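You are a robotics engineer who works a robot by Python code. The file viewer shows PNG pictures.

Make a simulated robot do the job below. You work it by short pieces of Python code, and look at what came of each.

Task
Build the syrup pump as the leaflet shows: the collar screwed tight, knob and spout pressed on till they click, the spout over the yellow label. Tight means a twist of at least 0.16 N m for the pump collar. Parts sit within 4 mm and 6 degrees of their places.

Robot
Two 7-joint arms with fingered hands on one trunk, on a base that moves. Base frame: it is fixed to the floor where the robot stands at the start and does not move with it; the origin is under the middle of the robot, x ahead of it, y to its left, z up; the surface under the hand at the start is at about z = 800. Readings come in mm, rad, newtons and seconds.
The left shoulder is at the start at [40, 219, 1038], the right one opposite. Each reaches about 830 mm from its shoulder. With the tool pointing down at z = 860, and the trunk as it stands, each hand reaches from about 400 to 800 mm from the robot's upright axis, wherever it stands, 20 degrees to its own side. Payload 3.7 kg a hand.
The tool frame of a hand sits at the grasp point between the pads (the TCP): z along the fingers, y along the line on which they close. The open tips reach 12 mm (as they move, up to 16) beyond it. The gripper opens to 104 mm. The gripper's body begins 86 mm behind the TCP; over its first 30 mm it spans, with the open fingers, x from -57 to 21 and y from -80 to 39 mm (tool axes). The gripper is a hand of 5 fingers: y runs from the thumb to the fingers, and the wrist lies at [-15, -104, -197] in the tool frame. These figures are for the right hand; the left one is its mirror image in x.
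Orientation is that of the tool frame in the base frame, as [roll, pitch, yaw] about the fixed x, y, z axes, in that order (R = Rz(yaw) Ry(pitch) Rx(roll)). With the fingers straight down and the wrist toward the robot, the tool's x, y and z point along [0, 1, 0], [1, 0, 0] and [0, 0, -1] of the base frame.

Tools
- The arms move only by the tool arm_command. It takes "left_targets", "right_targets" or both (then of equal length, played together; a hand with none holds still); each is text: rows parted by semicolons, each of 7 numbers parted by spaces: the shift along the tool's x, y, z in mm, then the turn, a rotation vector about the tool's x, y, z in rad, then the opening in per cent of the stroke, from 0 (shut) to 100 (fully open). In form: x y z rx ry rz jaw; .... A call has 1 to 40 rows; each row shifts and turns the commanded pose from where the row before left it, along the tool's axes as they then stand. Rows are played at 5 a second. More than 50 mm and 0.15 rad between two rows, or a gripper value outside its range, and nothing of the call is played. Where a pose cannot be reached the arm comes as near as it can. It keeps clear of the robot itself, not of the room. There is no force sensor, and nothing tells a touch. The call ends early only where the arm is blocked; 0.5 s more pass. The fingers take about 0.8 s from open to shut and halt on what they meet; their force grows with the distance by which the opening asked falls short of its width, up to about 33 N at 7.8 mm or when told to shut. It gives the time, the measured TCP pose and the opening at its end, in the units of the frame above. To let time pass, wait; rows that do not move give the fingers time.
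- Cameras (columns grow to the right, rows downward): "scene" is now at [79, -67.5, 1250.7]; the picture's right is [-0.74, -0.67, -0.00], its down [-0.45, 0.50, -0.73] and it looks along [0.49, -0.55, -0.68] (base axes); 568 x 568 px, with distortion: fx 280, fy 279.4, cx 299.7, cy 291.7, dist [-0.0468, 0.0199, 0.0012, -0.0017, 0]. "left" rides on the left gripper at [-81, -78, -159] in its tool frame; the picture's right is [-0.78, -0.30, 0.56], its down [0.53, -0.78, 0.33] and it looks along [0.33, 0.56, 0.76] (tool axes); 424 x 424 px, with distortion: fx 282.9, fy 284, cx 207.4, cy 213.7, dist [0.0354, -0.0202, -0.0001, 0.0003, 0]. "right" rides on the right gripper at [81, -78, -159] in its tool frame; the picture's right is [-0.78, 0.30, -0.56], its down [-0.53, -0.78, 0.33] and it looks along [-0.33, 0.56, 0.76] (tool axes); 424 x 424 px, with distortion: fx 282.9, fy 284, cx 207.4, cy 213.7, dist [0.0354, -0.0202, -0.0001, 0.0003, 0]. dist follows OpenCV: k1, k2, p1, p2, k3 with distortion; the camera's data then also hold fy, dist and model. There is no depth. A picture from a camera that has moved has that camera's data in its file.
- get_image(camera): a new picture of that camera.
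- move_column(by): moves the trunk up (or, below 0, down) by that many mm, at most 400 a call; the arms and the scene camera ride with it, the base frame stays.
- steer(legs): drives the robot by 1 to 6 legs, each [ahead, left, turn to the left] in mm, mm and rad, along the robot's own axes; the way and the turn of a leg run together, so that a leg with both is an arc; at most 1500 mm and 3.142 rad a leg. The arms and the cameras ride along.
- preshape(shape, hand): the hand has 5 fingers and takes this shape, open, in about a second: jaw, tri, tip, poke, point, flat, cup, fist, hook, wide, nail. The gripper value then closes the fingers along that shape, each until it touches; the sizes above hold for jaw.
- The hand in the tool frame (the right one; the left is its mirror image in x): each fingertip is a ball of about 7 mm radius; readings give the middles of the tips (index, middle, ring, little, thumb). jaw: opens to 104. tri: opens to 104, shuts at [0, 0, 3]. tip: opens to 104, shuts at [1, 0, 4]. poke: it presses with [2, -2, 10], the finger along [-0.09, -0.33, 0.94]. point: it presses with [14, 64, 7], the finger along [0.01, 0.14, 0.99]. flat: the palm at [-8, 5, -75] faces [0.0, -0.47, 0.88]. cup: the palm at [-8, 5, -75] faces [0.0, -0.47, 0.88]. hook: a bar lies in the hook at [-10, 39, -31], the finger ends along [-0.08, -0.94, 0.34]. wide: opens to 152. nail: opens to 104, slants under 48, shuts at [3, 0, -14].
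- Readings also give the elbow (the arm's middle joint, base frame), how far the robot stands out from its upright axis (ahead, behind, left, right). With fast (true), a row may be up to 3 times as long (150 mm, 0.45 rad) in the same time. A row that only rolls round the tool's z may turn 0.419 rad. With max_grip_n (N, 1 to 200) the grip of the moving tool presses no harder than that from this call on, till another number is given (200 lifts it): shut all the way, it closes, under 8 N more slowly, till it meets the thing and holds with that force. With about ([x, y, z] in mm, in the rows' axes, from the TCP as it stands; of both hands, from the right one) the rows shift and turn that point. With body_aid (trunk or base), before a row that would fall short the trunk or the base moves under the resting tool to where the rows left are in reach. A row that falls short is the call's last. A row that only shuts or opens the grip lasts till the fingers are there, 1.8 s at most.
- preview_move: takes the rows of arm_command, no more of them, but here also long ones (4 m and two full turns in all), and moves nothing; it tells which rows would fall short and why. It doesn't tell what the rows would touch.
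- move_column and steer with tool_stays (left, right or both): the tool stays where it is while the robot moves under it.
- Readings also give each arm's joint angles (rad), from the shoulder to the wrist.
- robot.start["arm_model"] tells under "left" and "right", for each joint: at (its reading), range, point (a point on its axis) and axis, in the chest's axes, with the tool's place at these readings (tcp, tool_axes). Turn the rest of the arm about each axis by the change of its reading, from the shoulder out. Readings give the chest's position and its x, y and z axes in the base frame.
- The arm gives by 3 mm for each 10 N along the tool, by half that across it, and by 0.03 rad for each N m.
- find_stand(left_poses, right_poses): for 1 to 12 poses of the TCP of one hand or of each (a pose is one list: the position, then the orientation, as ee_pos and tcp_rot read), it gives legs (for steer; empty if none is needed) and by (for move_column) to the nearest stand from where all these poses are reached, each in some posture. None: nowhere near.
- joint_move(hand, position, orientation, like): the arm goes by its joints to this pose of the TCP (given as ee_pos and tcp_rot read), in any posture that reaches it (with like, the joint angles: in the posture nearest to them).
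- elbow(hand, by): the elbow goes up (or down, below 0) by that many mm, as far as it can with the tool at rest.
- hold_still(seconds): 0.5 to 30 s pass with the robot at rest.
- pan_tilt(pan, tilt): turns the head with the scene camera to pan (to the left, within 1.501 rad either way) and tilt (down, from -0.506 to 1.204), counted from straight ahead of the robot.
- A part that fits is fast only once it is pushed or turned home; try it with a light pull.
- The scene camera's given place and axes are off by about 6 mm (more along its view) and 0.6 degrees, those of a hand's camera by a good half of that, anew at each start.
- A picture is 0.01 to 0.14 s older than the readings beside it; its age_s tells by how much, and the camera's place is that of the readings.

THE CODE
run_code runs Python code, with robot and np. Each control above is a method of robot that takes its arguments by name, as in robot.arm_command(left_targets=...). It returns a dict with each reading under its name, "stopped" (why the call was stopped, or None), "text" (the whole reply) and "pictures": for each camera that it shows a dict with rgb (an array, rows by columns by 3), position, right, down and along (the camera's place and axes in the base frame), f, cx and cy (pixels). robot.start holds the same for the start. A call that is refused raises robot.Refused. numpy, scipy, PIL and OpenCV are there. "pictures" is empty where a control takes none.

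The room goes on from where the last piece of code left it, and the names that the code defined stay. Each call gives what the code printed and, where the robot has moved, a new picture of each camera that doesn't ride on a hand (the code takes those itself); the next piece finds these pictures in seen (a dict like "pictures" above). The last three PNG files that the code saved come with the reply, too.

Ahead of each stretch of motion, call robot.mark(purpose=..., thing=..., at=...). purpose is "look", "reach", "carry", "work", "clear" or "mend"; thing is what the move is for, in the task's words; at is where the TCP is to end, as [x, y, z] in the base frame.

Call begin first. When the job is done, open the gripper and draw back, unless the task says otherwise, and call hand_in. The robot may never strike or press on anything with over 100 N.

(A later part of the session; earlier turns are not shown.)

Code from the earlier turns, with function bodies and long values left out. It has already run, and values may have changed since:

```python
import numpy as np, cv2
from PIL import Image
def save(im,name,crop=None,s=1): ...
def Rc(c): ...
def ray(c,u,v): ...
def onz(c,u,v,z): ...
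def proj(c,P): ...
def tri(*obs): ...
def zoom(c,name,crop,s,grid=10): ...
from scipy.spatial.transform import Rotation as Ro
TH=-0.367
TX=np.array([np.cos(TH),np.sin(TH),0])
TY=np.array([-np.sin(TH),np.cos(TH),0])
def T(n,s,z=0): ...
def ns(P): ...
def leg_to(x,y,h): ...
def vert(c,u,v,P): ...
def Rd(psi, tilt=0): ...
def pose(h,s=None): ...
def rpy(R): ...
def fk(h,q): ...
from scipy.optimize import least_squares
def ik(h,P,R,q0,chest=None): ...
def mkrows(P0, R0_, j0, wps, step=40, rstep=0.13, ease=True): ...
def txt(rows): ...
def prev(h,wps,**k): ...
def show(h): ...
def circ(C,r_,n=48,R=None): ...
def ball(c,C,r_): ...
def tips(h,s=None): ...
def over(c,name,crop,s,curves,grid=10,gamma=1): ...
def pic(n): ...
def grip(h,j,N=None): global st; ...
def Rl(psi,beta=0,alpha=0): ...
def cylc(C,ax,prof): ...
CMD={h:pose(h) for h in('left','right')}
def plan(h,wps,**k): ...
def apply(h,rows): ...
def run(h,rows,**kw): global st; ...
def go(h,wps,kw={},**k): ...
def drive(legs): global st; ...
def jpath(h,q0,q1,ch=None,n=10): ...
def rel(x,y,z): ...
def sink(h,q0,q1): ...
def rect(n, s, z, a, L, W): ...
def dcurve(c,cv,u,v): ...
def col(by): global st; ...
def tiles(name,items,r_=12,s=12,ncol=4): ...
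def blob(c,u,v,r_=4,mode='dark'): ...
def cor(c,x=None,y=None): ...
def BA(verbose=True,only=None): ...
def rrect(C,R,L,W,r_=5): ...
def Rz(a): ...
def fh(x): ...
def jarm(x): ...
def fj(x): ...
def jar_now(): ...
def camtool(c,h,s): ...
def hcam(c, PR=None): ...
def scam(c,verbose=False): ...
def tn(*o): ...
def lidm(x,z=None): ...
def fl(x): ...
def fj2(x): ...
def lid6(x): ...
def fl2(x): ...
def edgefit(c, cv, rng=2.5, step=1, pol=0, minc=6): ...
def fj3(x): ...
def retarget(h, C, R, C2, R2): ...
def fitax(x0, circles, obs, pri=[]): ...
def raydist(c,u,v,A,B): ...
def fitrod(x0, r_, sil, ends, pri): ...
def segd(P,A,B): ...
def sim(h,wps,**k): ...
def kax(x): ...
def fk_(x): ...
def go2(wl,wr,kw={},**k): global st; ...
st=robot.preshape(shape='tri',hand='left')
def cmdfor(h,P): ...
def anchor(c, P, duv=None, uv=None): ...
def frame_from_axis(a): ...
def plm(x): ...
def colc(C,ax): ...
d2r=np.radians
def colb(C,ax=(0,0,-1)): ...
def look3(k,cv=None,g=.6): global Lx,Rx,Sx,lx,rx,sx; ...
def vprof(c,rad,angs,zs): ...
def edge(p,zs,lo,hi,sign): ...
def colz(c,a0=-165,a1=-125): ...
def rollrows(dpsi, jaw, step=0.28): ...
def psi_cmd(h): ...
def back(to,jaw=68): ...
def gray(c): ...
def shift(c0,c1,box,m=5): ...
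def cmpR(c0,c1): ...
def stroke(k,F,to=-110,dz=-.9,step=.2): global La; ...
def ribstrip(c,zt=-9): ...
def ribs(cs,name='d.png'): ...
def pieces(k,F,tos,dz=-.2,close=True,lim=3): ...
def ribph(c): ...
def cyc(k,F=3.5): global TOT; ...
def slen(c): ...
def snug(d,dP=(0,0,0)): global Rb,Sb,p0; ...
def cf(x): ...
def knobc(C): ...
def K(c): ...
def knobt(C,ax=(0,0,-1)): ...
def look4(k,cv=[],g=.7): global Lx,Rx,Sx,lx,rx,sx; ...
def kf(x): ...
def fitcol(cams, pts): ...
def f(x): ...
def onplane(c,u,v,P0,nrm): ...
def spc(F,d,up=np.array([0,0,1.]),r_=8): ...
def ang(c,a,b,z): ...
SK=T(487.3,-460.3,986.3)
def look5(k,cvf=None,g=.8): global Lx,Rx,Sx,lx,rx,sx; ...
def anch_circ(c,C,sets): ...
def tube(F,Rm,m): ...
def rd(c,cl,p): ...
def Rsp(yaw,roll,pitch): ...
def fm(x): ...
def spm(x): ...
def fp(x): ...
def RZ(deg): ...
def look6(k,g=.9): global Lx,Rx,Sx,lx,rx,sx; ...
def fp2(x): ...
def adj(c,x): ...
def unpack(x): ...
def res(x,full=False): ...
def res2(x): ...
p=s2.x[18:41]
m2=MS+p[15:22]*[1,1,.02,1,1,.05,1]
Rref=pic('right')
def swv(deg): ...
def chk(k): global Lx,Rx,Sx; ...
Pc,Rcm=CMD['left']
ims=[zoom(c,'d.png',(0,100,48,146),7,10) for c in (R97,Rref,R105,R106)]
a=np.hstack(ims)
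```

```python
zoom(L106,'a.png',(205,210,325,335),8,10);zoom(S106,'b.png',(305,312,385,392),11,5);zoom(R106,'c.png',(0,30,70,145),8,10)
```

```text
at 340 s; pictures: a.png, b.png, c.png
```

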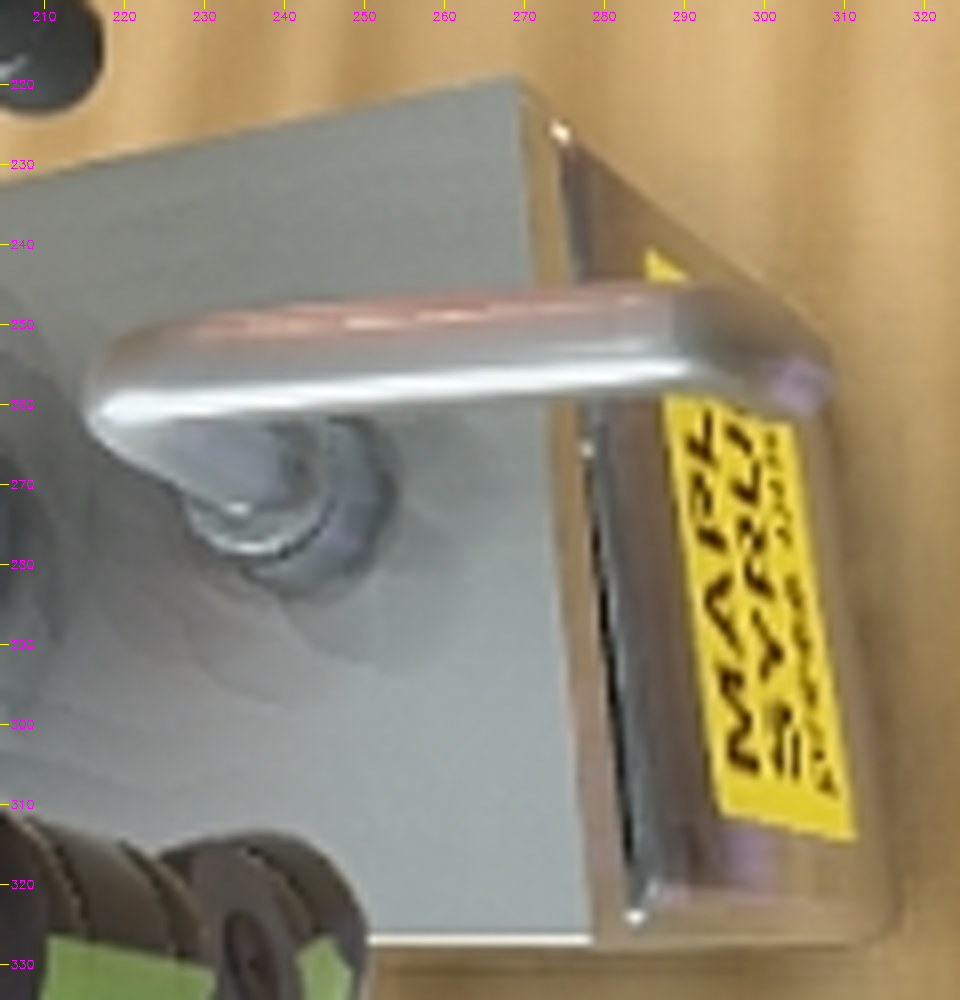

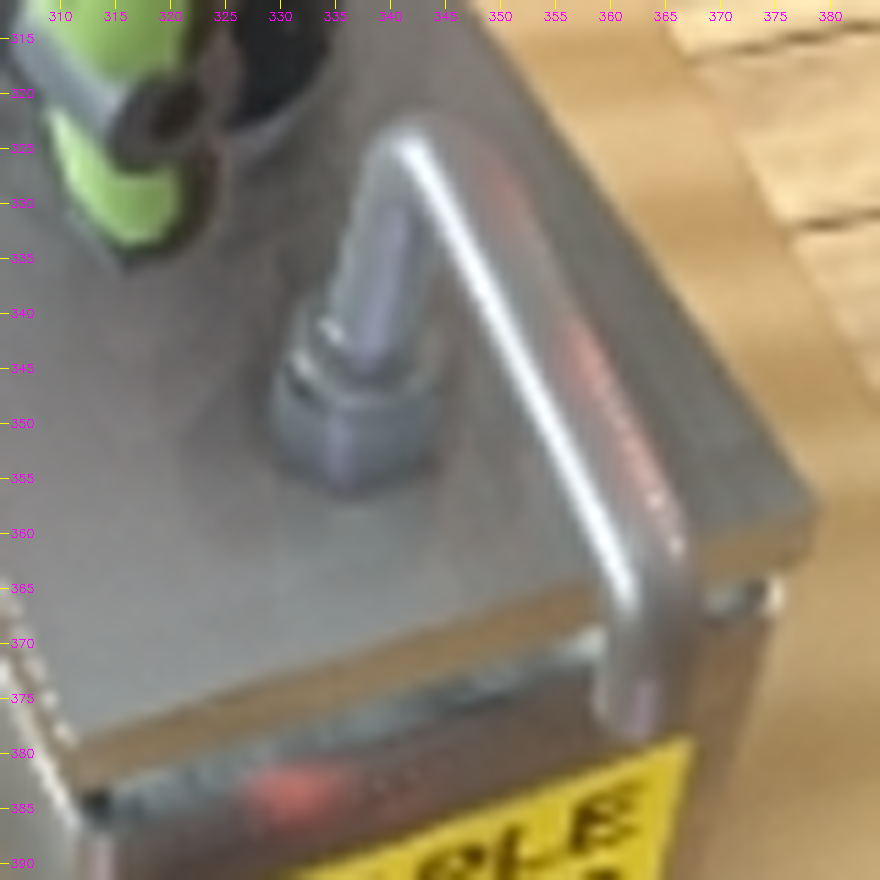

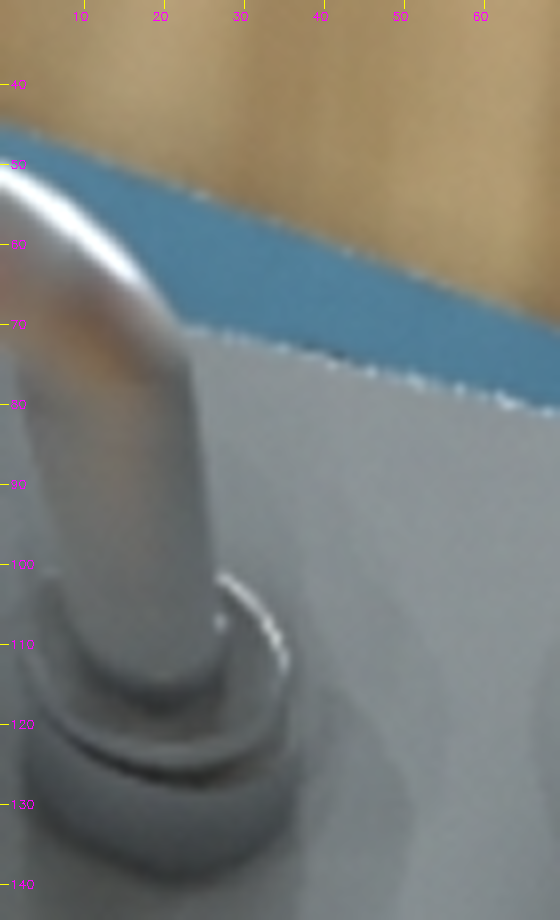

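```python
PL=p.copy();RP2=p[22];SKB=T(PL[4],PL[5],970.5)
def lidpts():
    n0,s0,yl,W=PL[:4];a=np.array([np.cos(yl),np.sin(yl)]);b=np.array([-a[1],a[0]]);C=np.array([n0,s0]);ln,ls,yh,lw,zt,zb=PL[9:15];bh=np.array([-np.sin(yh),np.cos(yh)]);Lc=np.array([ln,ls])
    FR=T(*(C-b*W/2),970.5);FL=T(*(C+b*W/2),970.5);ER=np.array([FR+T(*a,0)*t for t in np.linspace(0,169,30)])
    return dict(FR=FR,FL=FL,labTR=T(*(Lc-bh*lw/2),zt),labTL=T(*(Lc+bh*lw/2),zt),labBL=T(*(Lc+bh*lw/2),zb)),ER,ER+(FL-FR)
LP,ER,EL=lidpts()
def tie(c,o):
    def f(x):
        d=adj(c,x);out=[]
        for n,Pw in LP.items():
            if n in o: out+=list((proj(d,Pw)[0]-o[n])/.5)
        out+=[dcurve(d,ER,*q)/.5 for q in o.get('er',[])]+[dcurve(d,EL,*q)/.5 for q in o.get('el',[])]+[dcurve(d,circ(SKB,12.2),*q)/.8 for q in o.get('sock',[])]
        return np.r_[out,x/[1,1,1,6,6,6]]
    s=least_squares(f,np.zeros(6)+.01,loss='soft_l1');print('tie',s.x.round(1),s.fun.std().round(2));return adj(c,s.x)
def fitsp(x0,views,circs=[],pri=None):
    def f(x):
        F=T(*x[:3]);Rm=Rsp(*x[3:6]);cl=tube(F,Rm,m2);cs_=cylc(F,Rm[:,2],[(0,11.2),(0,6.4),(-17.6,7)])
        return np.r_[[(rd(c,cl,q)-RP2)/.4 for c,ps in views for q in ps],[dcurve(c,cs_[i],*q)/.6 for c,i,ps in circs for q in ps],pri(x) if pri else []]
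    s=least_squares(f,x0,loss='soft_l1',x_scale=[1,1,1,.02,.02,.02]);X=s.x;print('flange',X[:3].round(1),'yaw roll pitch',np.degrees(X[3:]).round(1),'res',s.fun.std().round(2));return X
def spcv(X): F=T(*X[:3]);Rm=Rsp(*X[3:6]);return [tube(F,Rm,m2)]+cylc(F,Rm[:,2],[(0,11.2),(0,6.4),(-17.6,7)])+[circ(SKB+[0,0,15.8],12.2),circ(SKB+[0,0,15.8],8.3)]
lA=tie(hcam(L106),dict(FR=(268.8,219),FL=(278.5,326.5),er=[(205,232.4),(240,225)],el=[(252,326.5)],labTR=(285.2,240.6),labTL=(295,311),labBL=(311.3,314.3),sock=[(253.3,270),(252.5,277),(248,283),(242,284.6)]))
sA=tie(scam(S106),dict(FR=(379,357.3),FL=(311.5,379),er=[(352,319)],labTR=(367.5,378.5),sock=[(329.5,351),(331.5,354.5),(336.5,356.7),(341.5,355),(344,351.5)]))
sockR=[(3.5,130.5),(8,135),(15,138.5),(22,139.7),(30,138),(35,133.5)]
rA=tie(hcam(R106),dict(el=[(25,70.8),(45,75.3),(68,80.8)],er=[(0,190.9),(168.5,194.3)],sock=sockR))
X=fitsp([487,-461,991,d2r(186.5),0.001,d2r(5)],[(lA,[(219,252),(226,248.3),(245,246.7),(265,245.6),(284,244.6),(294,245.5),(302,249),(215,260),(218,265.5),(228,271.7),(240,261.3),(260,260),(280,258.8),(290,258.8),(298,260)]),
  (sA,[(337.3,325),(336,332),(334.3,339),(343.3,338),(345,335),(352,349),(358.7,363),(359.3,369),(358.7,375),(349.5,324.5),(356,336),(363,349),(367.3,360),(368,366),(367,374),(341,322)]),
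  (rA,[(1,49.5),(10,55),(17,62),(21.5,69),(23.5,78),(25,90),(26.5,101),(2.5,80),(5,91),(7.5,101)])],
  [(rA,0,[(27,101.5),(31.5,105),(34.5,110),(35.3,115),(32,120.5),(26,122.5),(19,122.6),(12,120.5)]),(rA,1,[(11,112),(15,115.5),(21,116.5),(26,114.5)]),(lA,0,[(228.5,274),(232,277.5),(237,278),(241.5,275.5),(244,270)])])
cv=spcv(X);over(lA,'a.png',(205,225,325,300),8,cv,10,.9);over(sA,'b.png',(320,312,380,385),11,cv,5,.9);over(rA,'c.png',(0,30,70,145),8,cv,10,.7)
print(ns(cv[0][20:30]).round(1) if False else [ns(q).tolist() for q in cv[0][16:28]])
```

```text
tie [-0.1 -0.  -0.3 -5.8  1.7  2. ] 0.74
tie [ 0.1 -0.1  0.2  2.8  0.8  1.7] 0.27
tie [ 1.   1.6 -1.4 -1.7  2.4 -3.1] 0.81
flange [ 486.3 -461.3  993.7] yaw roll pitch [186.3  -0.8   7.1] res 1.36
[[476.7, -463.0, 1040.9], [474.9, -463.2, 1042.4], [472.9, -463.4, 1043.7], [470.8, -463.7, 1044.7], [468.6, -464.0, 1045.4], [466.2, -464.2, 1045.8], [463.9, -464.5, 1045.8], [461.5, -464.7, 1045.6], [459.3, -465.0, 1045.0], [454.7, -465.5, 1043.6], [450.1, -466.0, 1042.1], [445.6, -466.5, 1040.7]]
at 340 s; pictures: a.png, b.png, c.png
```

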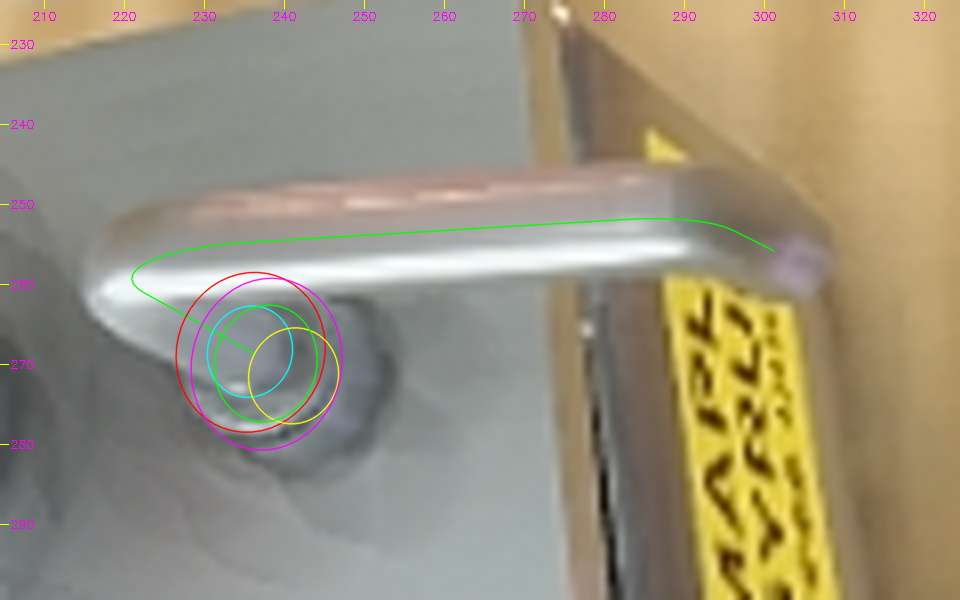

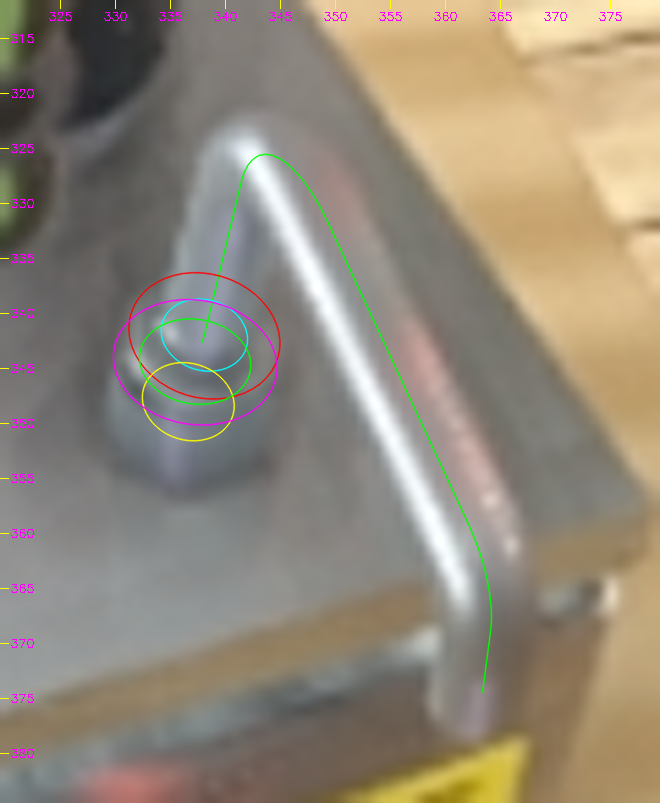

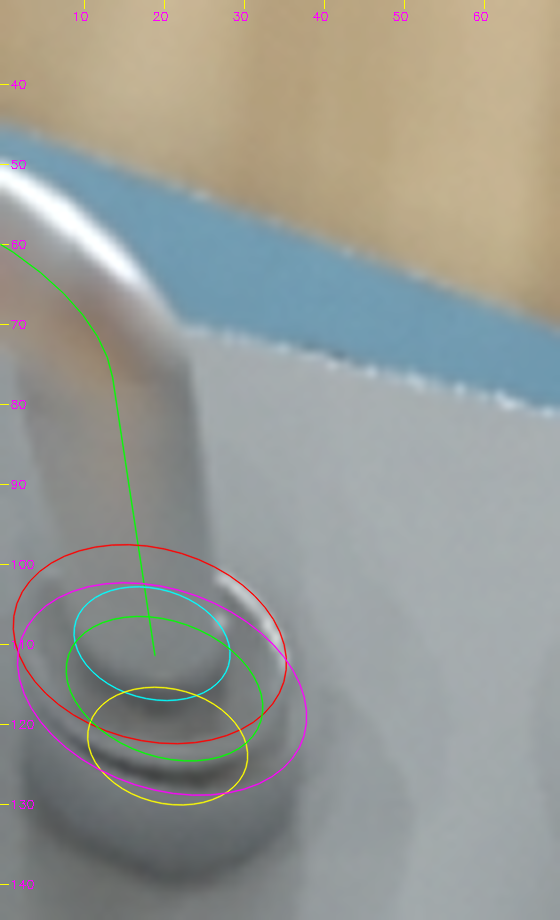

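```python
F=T(*X[:3]);Rm=Rsp(*X[3:6]);Rg=Rd(d2r(-81))
GP=F+Rm[:,0]*14+Rm[:,2]*53.5+[0,0,4.2]+Rg[:,1]*1.9;print(ns(GP))
robot.mark(purpose='mend',thing='spout',at=[float(v) for v in GP])
offs=T(1.5,-2.8,3.0)
go('left',[(GP-offs+T(-5,3,28),Rd(d2r(-76)),44,22),(GP-offs,Rg,34,12)])
L107=pic('left');S107=pic('scene');R107=pic('right')
P,R=pose('left');print('tool frame',((tube(F,Rm,m2)-P)@R)[14:29:2].round(1))
over(anchor(hcam(L107),SK,duv=(-2.5,-1.5)),'a.png',(150,190,350,390),5,spcv(X)[:2],10,.9);over(scam(S107),'b.png',(305,290,390,385),10,spcv(X)[:2],10,.9)
```

```text
[ 466.3 -466.1 1049.3]
left ns [ 467.  -465.2 1049.8] psi -81.1 z [-0.001  0.006] w 36.8 q [1.932, 0.016, -1.56, 1.576, 1.92, -0.942, 0.019] elb [ 400.7  -69.5 1237. ] chest 1123.1 stop None
  err [ 2.2 -1.9  3.5] rot [0.006 0.    0.001] t 342.6
tool frame [[ 12.8  -0.5  12.7]
 [  9.9  -0.6   8.9]
 [  6.1  -0.8   6.1]
 [  1.7  -1.    4.4]
 [ -3.   -1.2   4. ]
 [ -7.6  -1.4   4.8]
 [-16.8  -1.8   7.7]
 [-26.   -2.3  10.6]]
at 343 s; pictures: scene, a.png, b.png
```

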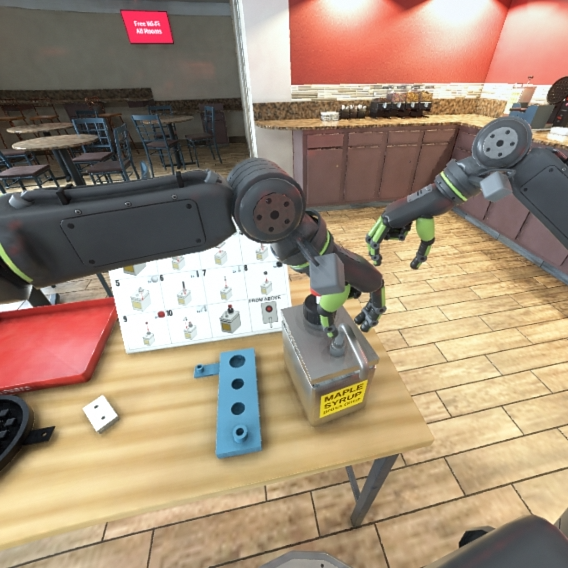

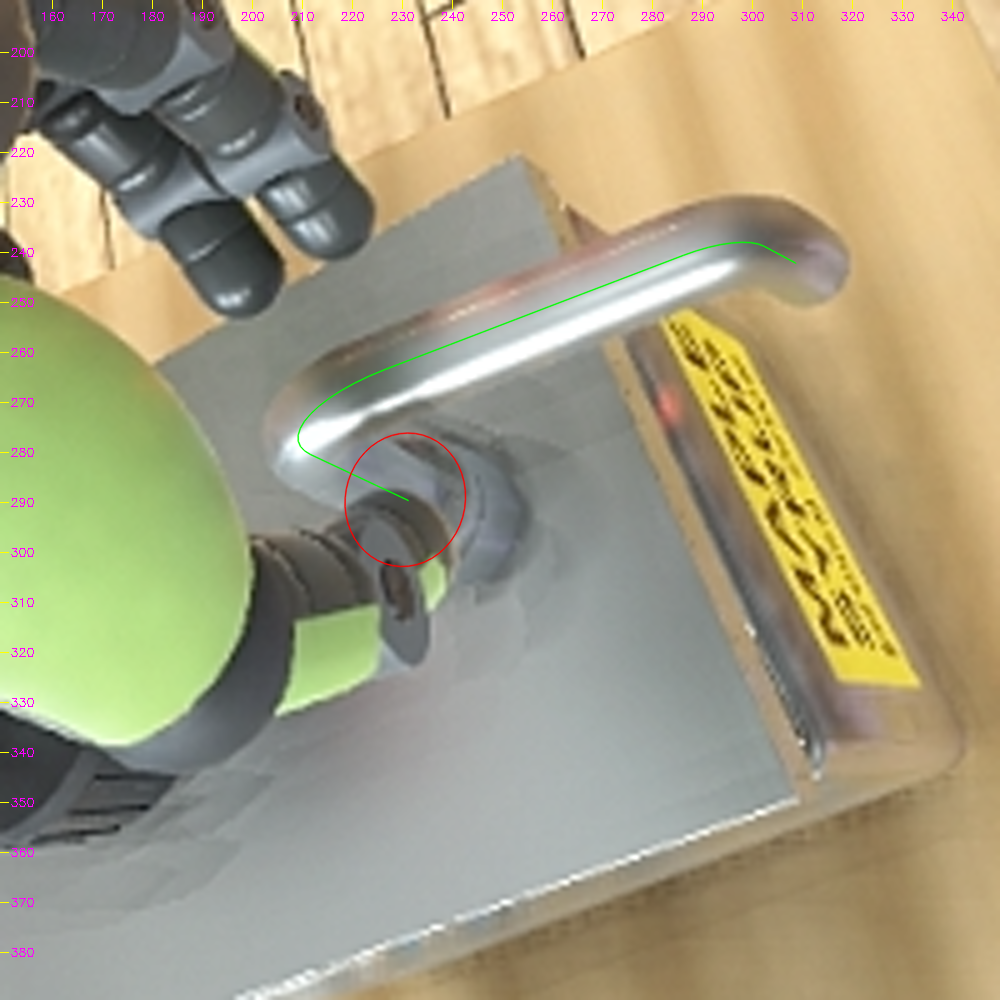

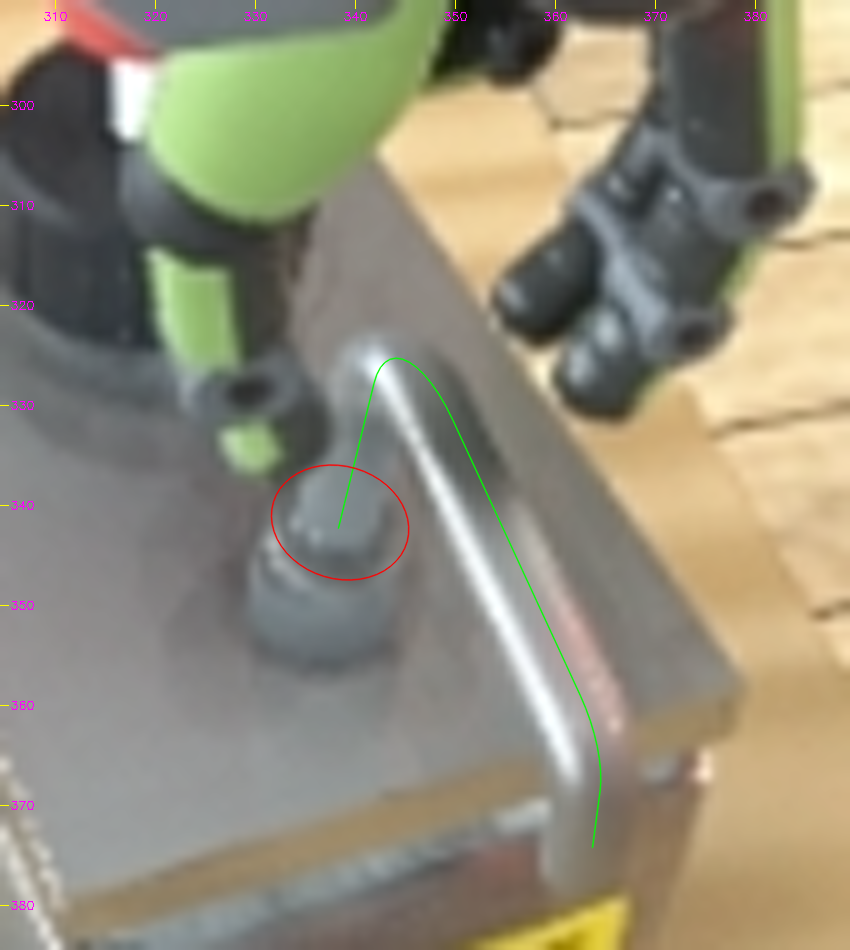

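```python
run('left',plan('left',[(CMD['left'][0]+T(0,-.4,-1.3),None,22)])+[[0,0,0,0,0,0,0]],max_grip_n=16)
L108=pic('left');S108=pic('scene');R108=pic('right');print(st['left_fingertips'])
over(anchor(hcam(L108),SK,duv=(-2.5,-1.5)),'a.png',(150,190,350,390),5,spcv(X)[:2],10,.9);over(scam(S108),'b.png',(305,290,390,385),10,spcv(X)[:2],10,.9);zoom(R108,'c.png',(0,30,70,145),8,10)
```

```text
left ns [ 467.8 -465.5 1049.9] psi -81.1 z [-0.001  0.006] w 8.9 q [1.932, 0.014, -1.562, 1.574, 1.918, -0.941, 0.019] elb [ 403.7  -70.6 1237.2] chest 1123.1 stop None
  err [ 3.  -1.8  4.9] rot [0.006 0.    0.001] t 344.2
[[-8.3, 9.2, 3.3], [9.3, 9.0, 4.0], [24.2, -7.3, -56.2], [35.4, -8.6, -61.3], [0.4, -13.7, 3.7]]
at 344 s; pictures: scene, a.png, b.png, c.png
```

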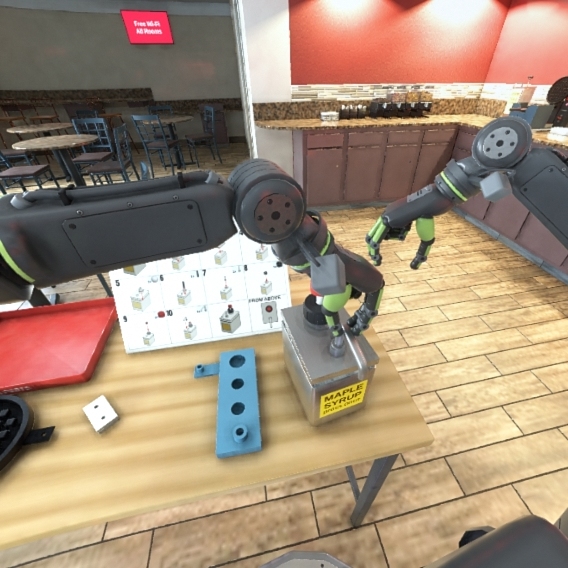

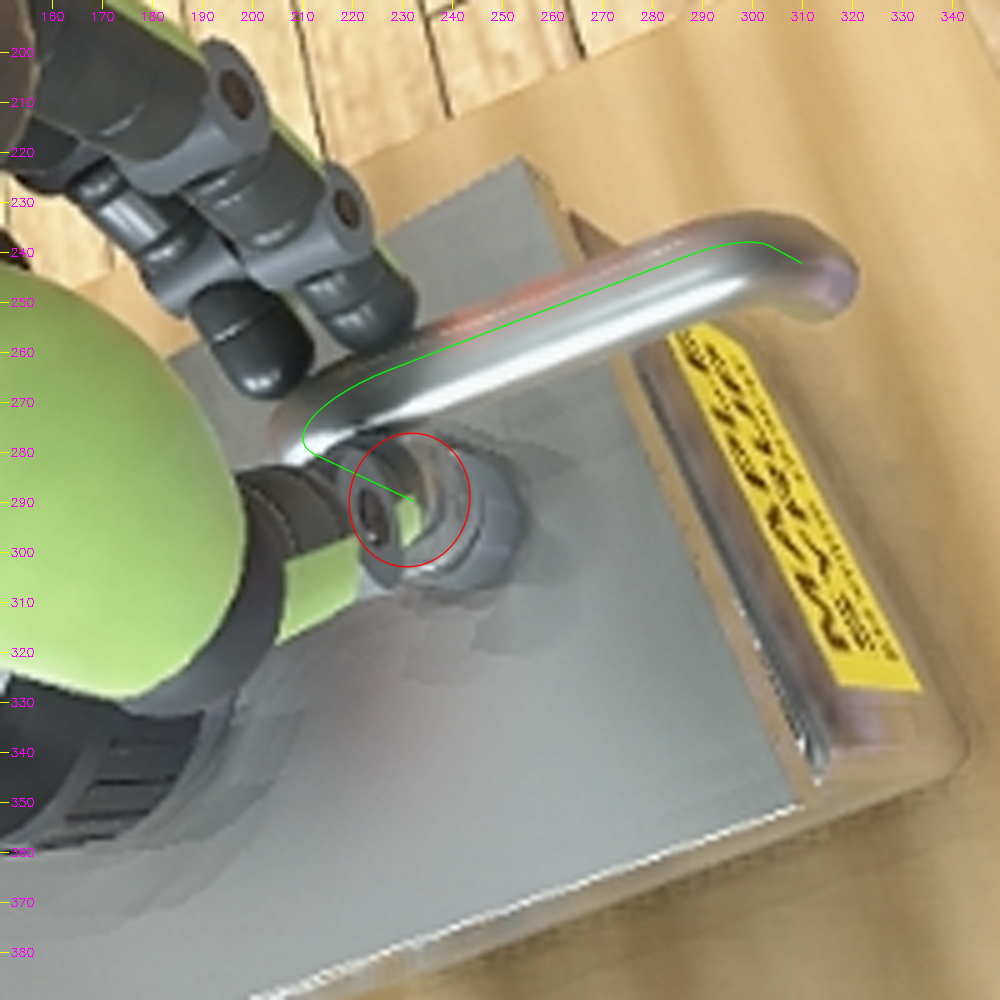

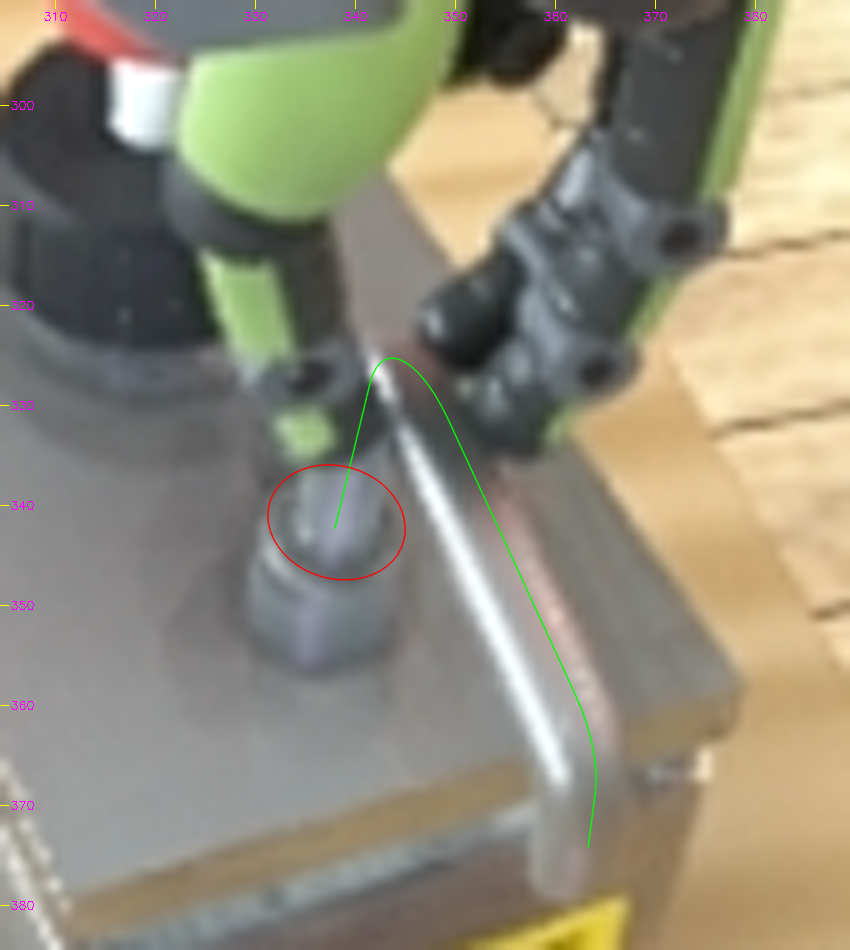

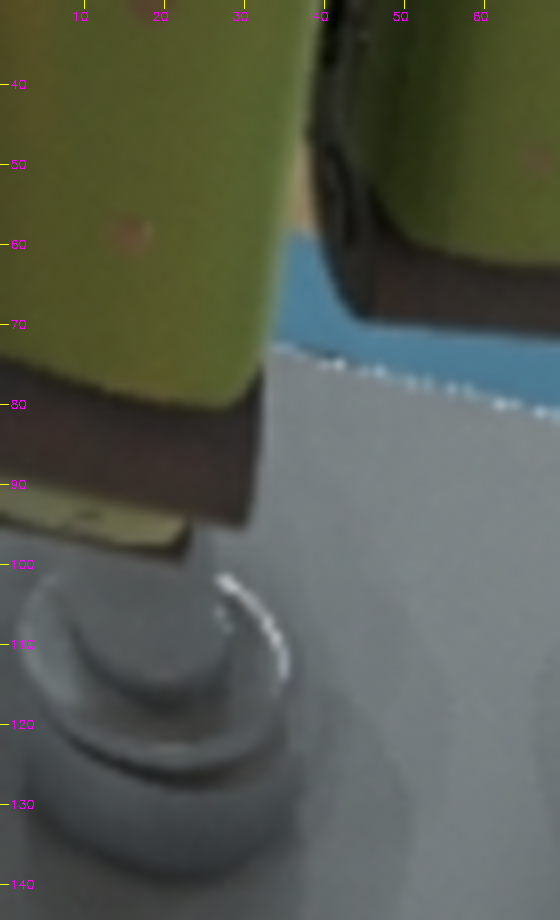

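```python
Pc,Rcm=CMD['left']
run('left',[[0,0,0,0,0,0,17]]+mkrows(Pc,Rcm,17,[(Pc+T(-.8,-.4,-2.2),None,17)])+[[0,0,0,0,0,0,0]],max_grip_n=15)
L109=pic('left');S109=pic('scene');R109=pic('right');print(st['left_fingertips'])
a=np.hstack([zoom(c,'d.png',(180,215,280,315),5,10) for c in (L105,L108,L109)]);Image.fromarray(a).save('a.png')
over(scam(S109),'b.png',(305,290,390,385),10,spcv(X)[:2],10,.9)
```

```text
left ns [ 466.1 -467.3 1046.8] psi -81.1 z [-0.001  0.006] w 7.3 q [1.929, 0.012, -1.566, 1.58, 1.911, -0.934, 0.026] elb [ 403.3  -72.3 1236.4] chest 1123.1 stop None
  err [ 2.1 -3.2  4. ] rot [0.006 0.    0.001] t 346.1
[[-8.6, 9.8, 4.5], [8.1, 9.9, 3.6], [24.2, -7.3, -56.2], [36.0, -8.7, -63.4], [0.2, -13.1, 3.2]]
at 346 s; pictures: scene, d.png, a.png, b.png
```

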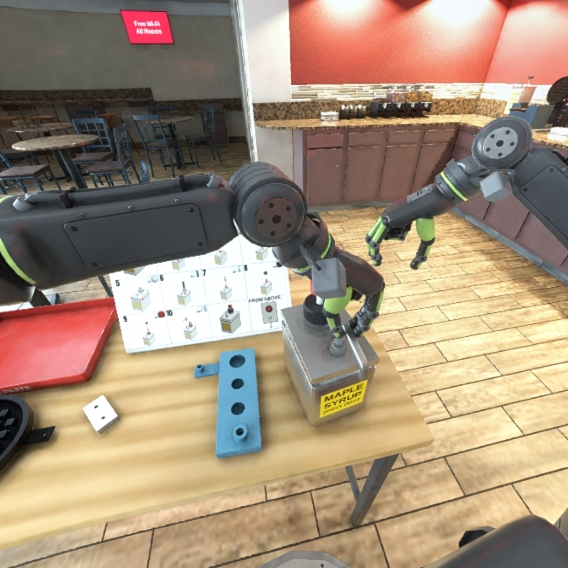

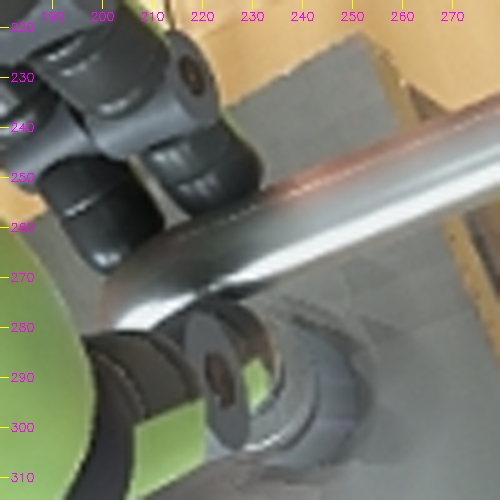

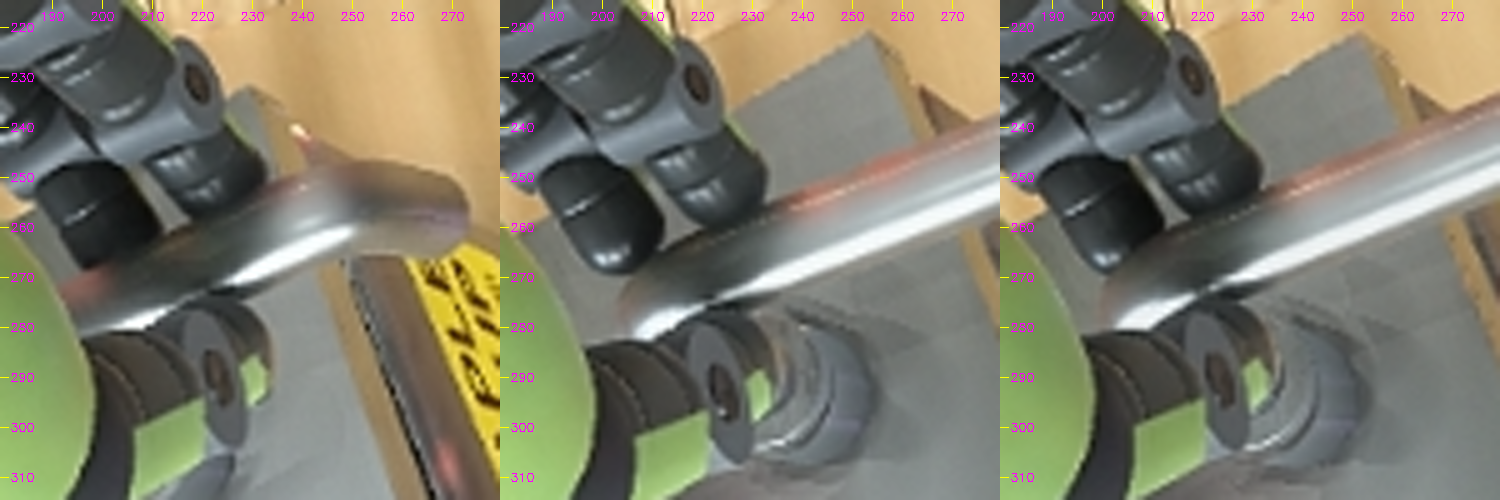

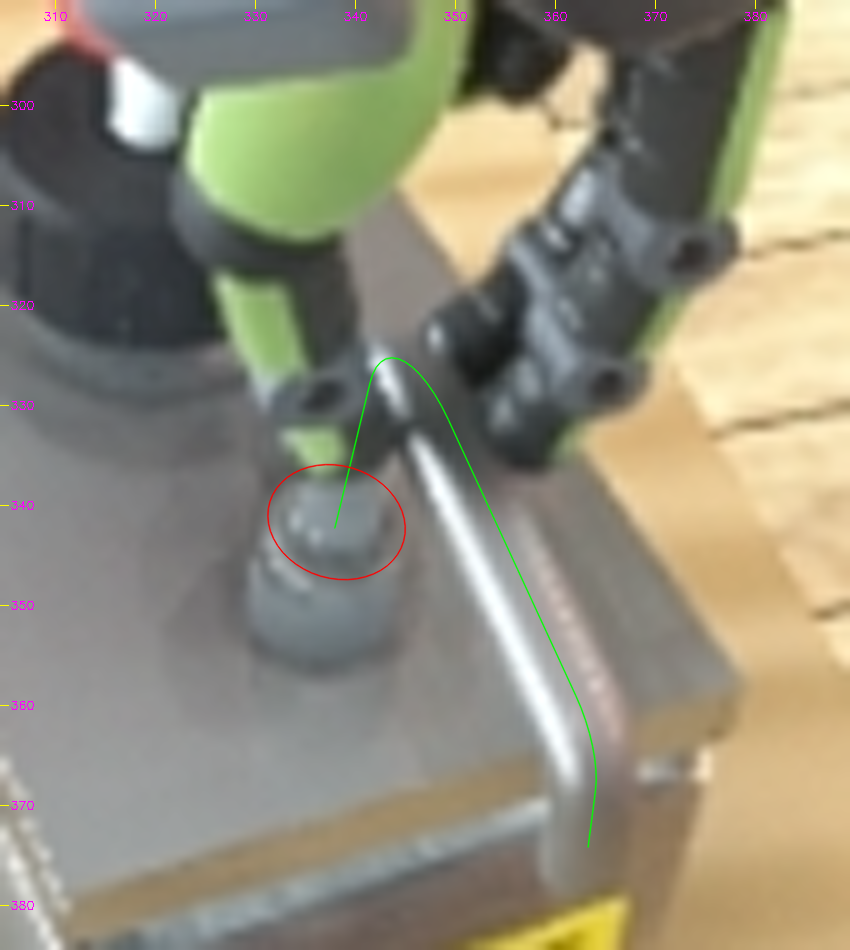

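```python
P,R=pose('left');Pc,Rcm=CMD['left']
Rm=Rsp(*X[3:6]);F=T(*X[:3]);C0=F-Rm[:,2]*12
SPT=(R.T@(F-P),R.T@Rm)
Rt=Rsp(d2r(186.5),0,0);D=Rt@Rm.T;C1=np.r_[SKB[:2],C0[2]]
Pn=C1+D@(P-C0)
go('left',[(Pc+(Pn-P)+T(0,0,5),D@Rcm,0,5),(Pc+(Pn-P)+T(0,0,17),D@Rcm,0,4)],rstep=.045,ease=False)
def look7(k):
    global Sx,Lx,Rx,sx,lx,rx,Xp
    Sx=pic('scene');Lx=pic('left');Rx=pic('right');globals().update({'S%d'%k:Sx,'L%d'%k:Lx,'R%d'%k:Rx})
    d=shift(S106,Sx,(305,370,322,386))[0]*.5+shift(S106,Sx,(370,350,384,366))[0]*.5;sx=anchor(dict(sA,rgb=Sx['rgb']),SKB,duv=d);print('lid shift S',d)
    d=shift(R106,Rx,(150,182,178,200),3)[0];rx=anchor(dict(rA,rgb=Rx['rgb']),SKB,duv=d);print('lid shift R',d)
    lx=anchor(hcam(Lx),SK,duv=(-2.5,-1.5))
    P,R=pose('left');F=P+R@SPT[0];Rm=R@SPT[1];e=Ro.from_matrix(Ro.from_euler('z',-TH).as_matrix()@Rm)
    yw=np.arctan2(Rm[:,0]@TY,Rm[:,0]@TX)%(2*np.pi);M=Ro.from_euler('z',-TH-yw).as_matrix()@Rm;rp_=Ro.from_matrix(M).as_euler('xyz')
    Xp=np.r_[ns(F),yw,rp_[0],rp_[1]];print('by the hand: flange',ns(F),np.degrees(Xp[3:]).round(1),st['left_fingertips'][:2],st['left_fingertips'][4])
    cv=spcv(Xp);over(sx,'a.png',(305,295,385,392),10,cv,5,.9);over(lx,'b.png',(185,205,345,385),6,cv,10,.9);over(rx,'c.png',(0,65,60,145),10,cv,5,.6)
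look7(110)
```

```text
left ns [ 474.3 -465.4 1066.8] psi -80.4 z [-0.119 -0.027] w 6.8 q [1.888, 0.01, -1.51, 1.461, 2.04, -1.021, -0.065] elb [ 407.2  -71.5 1225.1] chest 1125.5 stop None
  err [ 2.2 -3.1  4.7] rot [ 0.     0.003 -0.006] t 347.8
lid shift S [-0.17  0.94]
lid shift R [-0.09  0.01]
by the hand: flange [ 488.  -460.9 1011.5] [187.    0.2   0.2] [[-8.6, 9.8, 4.5], [9.4, 9.6, 4.4]] [0.2, -13.1, 3.2]
at 348 s; pictures: scene, a.png, b.png, c.png
```

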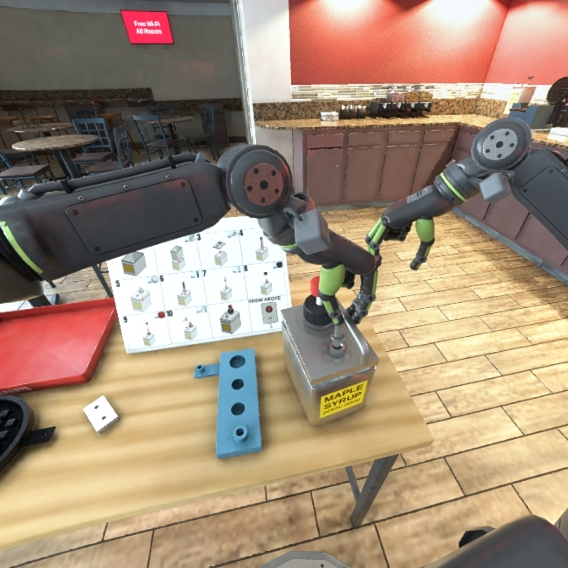

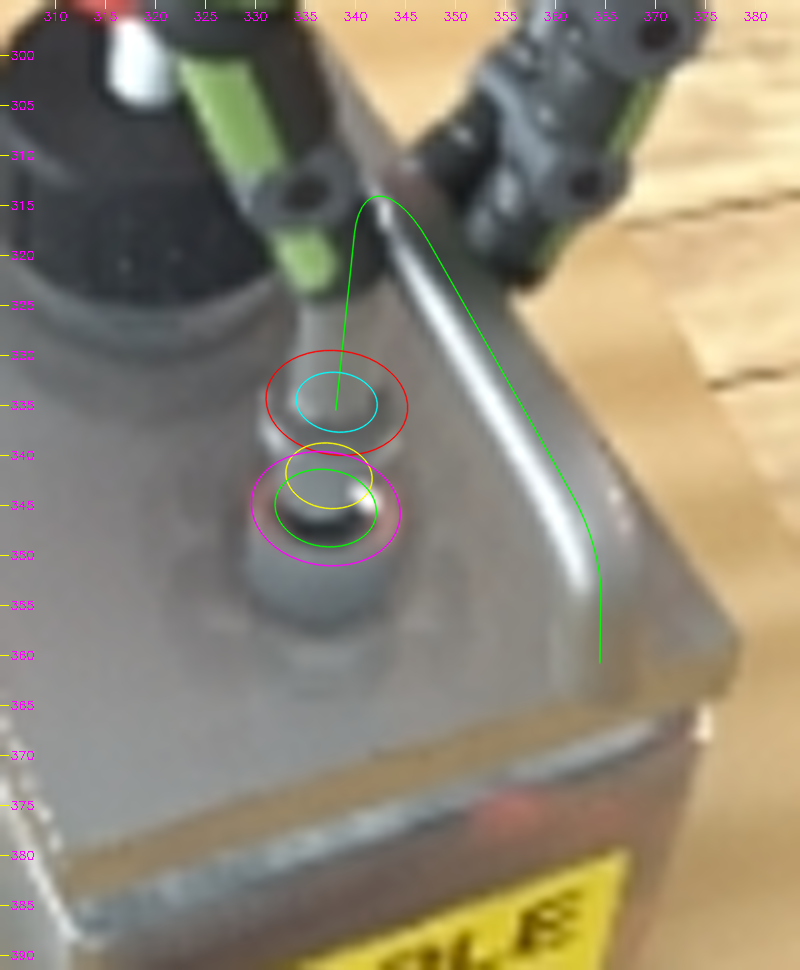

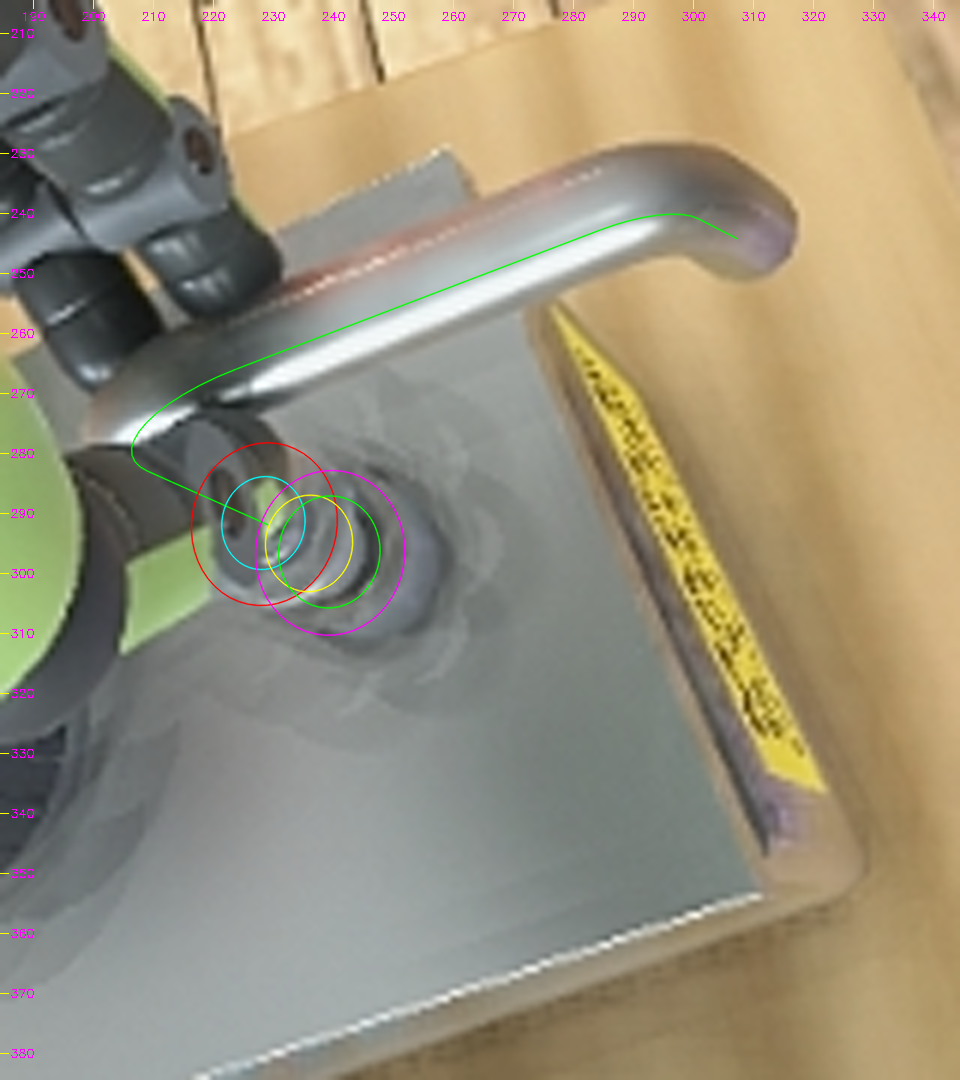

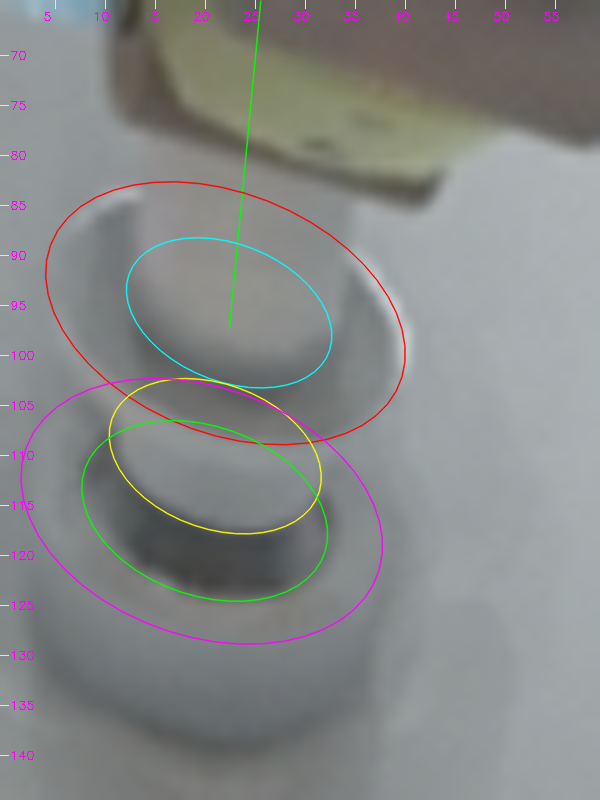

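```python
lB=tie(hcam(L110),dict(FR=(259,229.5),FL=(311.3,353.3),er=[(232,243.5),(187,264)],el=[(217,383.7),(260,370)],labTR=(276.3,254.5),labTL=(312.3,333),labBL=(322.3,336.5),sock=[(257.5,294),(257,303),(252,310.5),(245,313)]))
sB=tie(scam(S110),dict(FR=(378.7,358),FL=(310.7,380.3),labTR=(367.3,379.7),sock=[(329,352),(331,355.3),(336,357.6),(341,356),(343.7,352.5)]))
X2=fitsp(Xp,[(lB,[(232,251),(250,243.7),(270,235.7),(285,230),(295,228.3),(304,230),(312,235),(235,270),(250,263.5),(270,255),(285,249),(295,247),(302,249),(208,263),(201,270),(199,276)]),
 (sB,[(344,324),(350,333.5),(357,345),(360.7,354),(360,361),(356,325),(362,335),(367.3,344),(368.7,352),(368,360),(334.5,326),(333.5,332),(342,332)]),
 (rx,[(13.3,80),(13,88),(35,86),(33.5,95)])],
 [(rx,0,[(7,87),(12,84.3),(35,89.5),(39,94.5),(40.3,100),(37,106),(30,108.5),(20,107)]),(rx,2,[(12,113),(17,116.5),(23,117.7),(29,116)]),(sB,2,[(333,344),(336,346.5),(339,346)])])
Rm2=Rsp(*X2[3:]);print('foot',ns(T(*X2[:3])-Rm2[:,2]*17.6),'socket',ns(SKB))
cv=spcv(X2);over(sB,'a.png',(305,295,385,392),10,cv,5,.9);over(lB,'b.png',(185,205,345,385),6,cv,10,.9);over(rx,'c.png',(0,65,60,145),10,cv,5,.6)
```

```text
tie [-0.7 -0.3 -0.2 -9.8  2.7  1.2] 0.95
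tie [ 0.  -0.3 -0.   2.4  2.6  1.7] 0.4
flange [ 488.2 -460.1 1010.3] yaw roll pitch [187.9  -1.7  -0.1] res 1.45
foot [ 488.1 -459.6  992.7] socket [ 487.8 -460.9  970.5]
at 348 s; pictures: a.png, b.png, c.png
```

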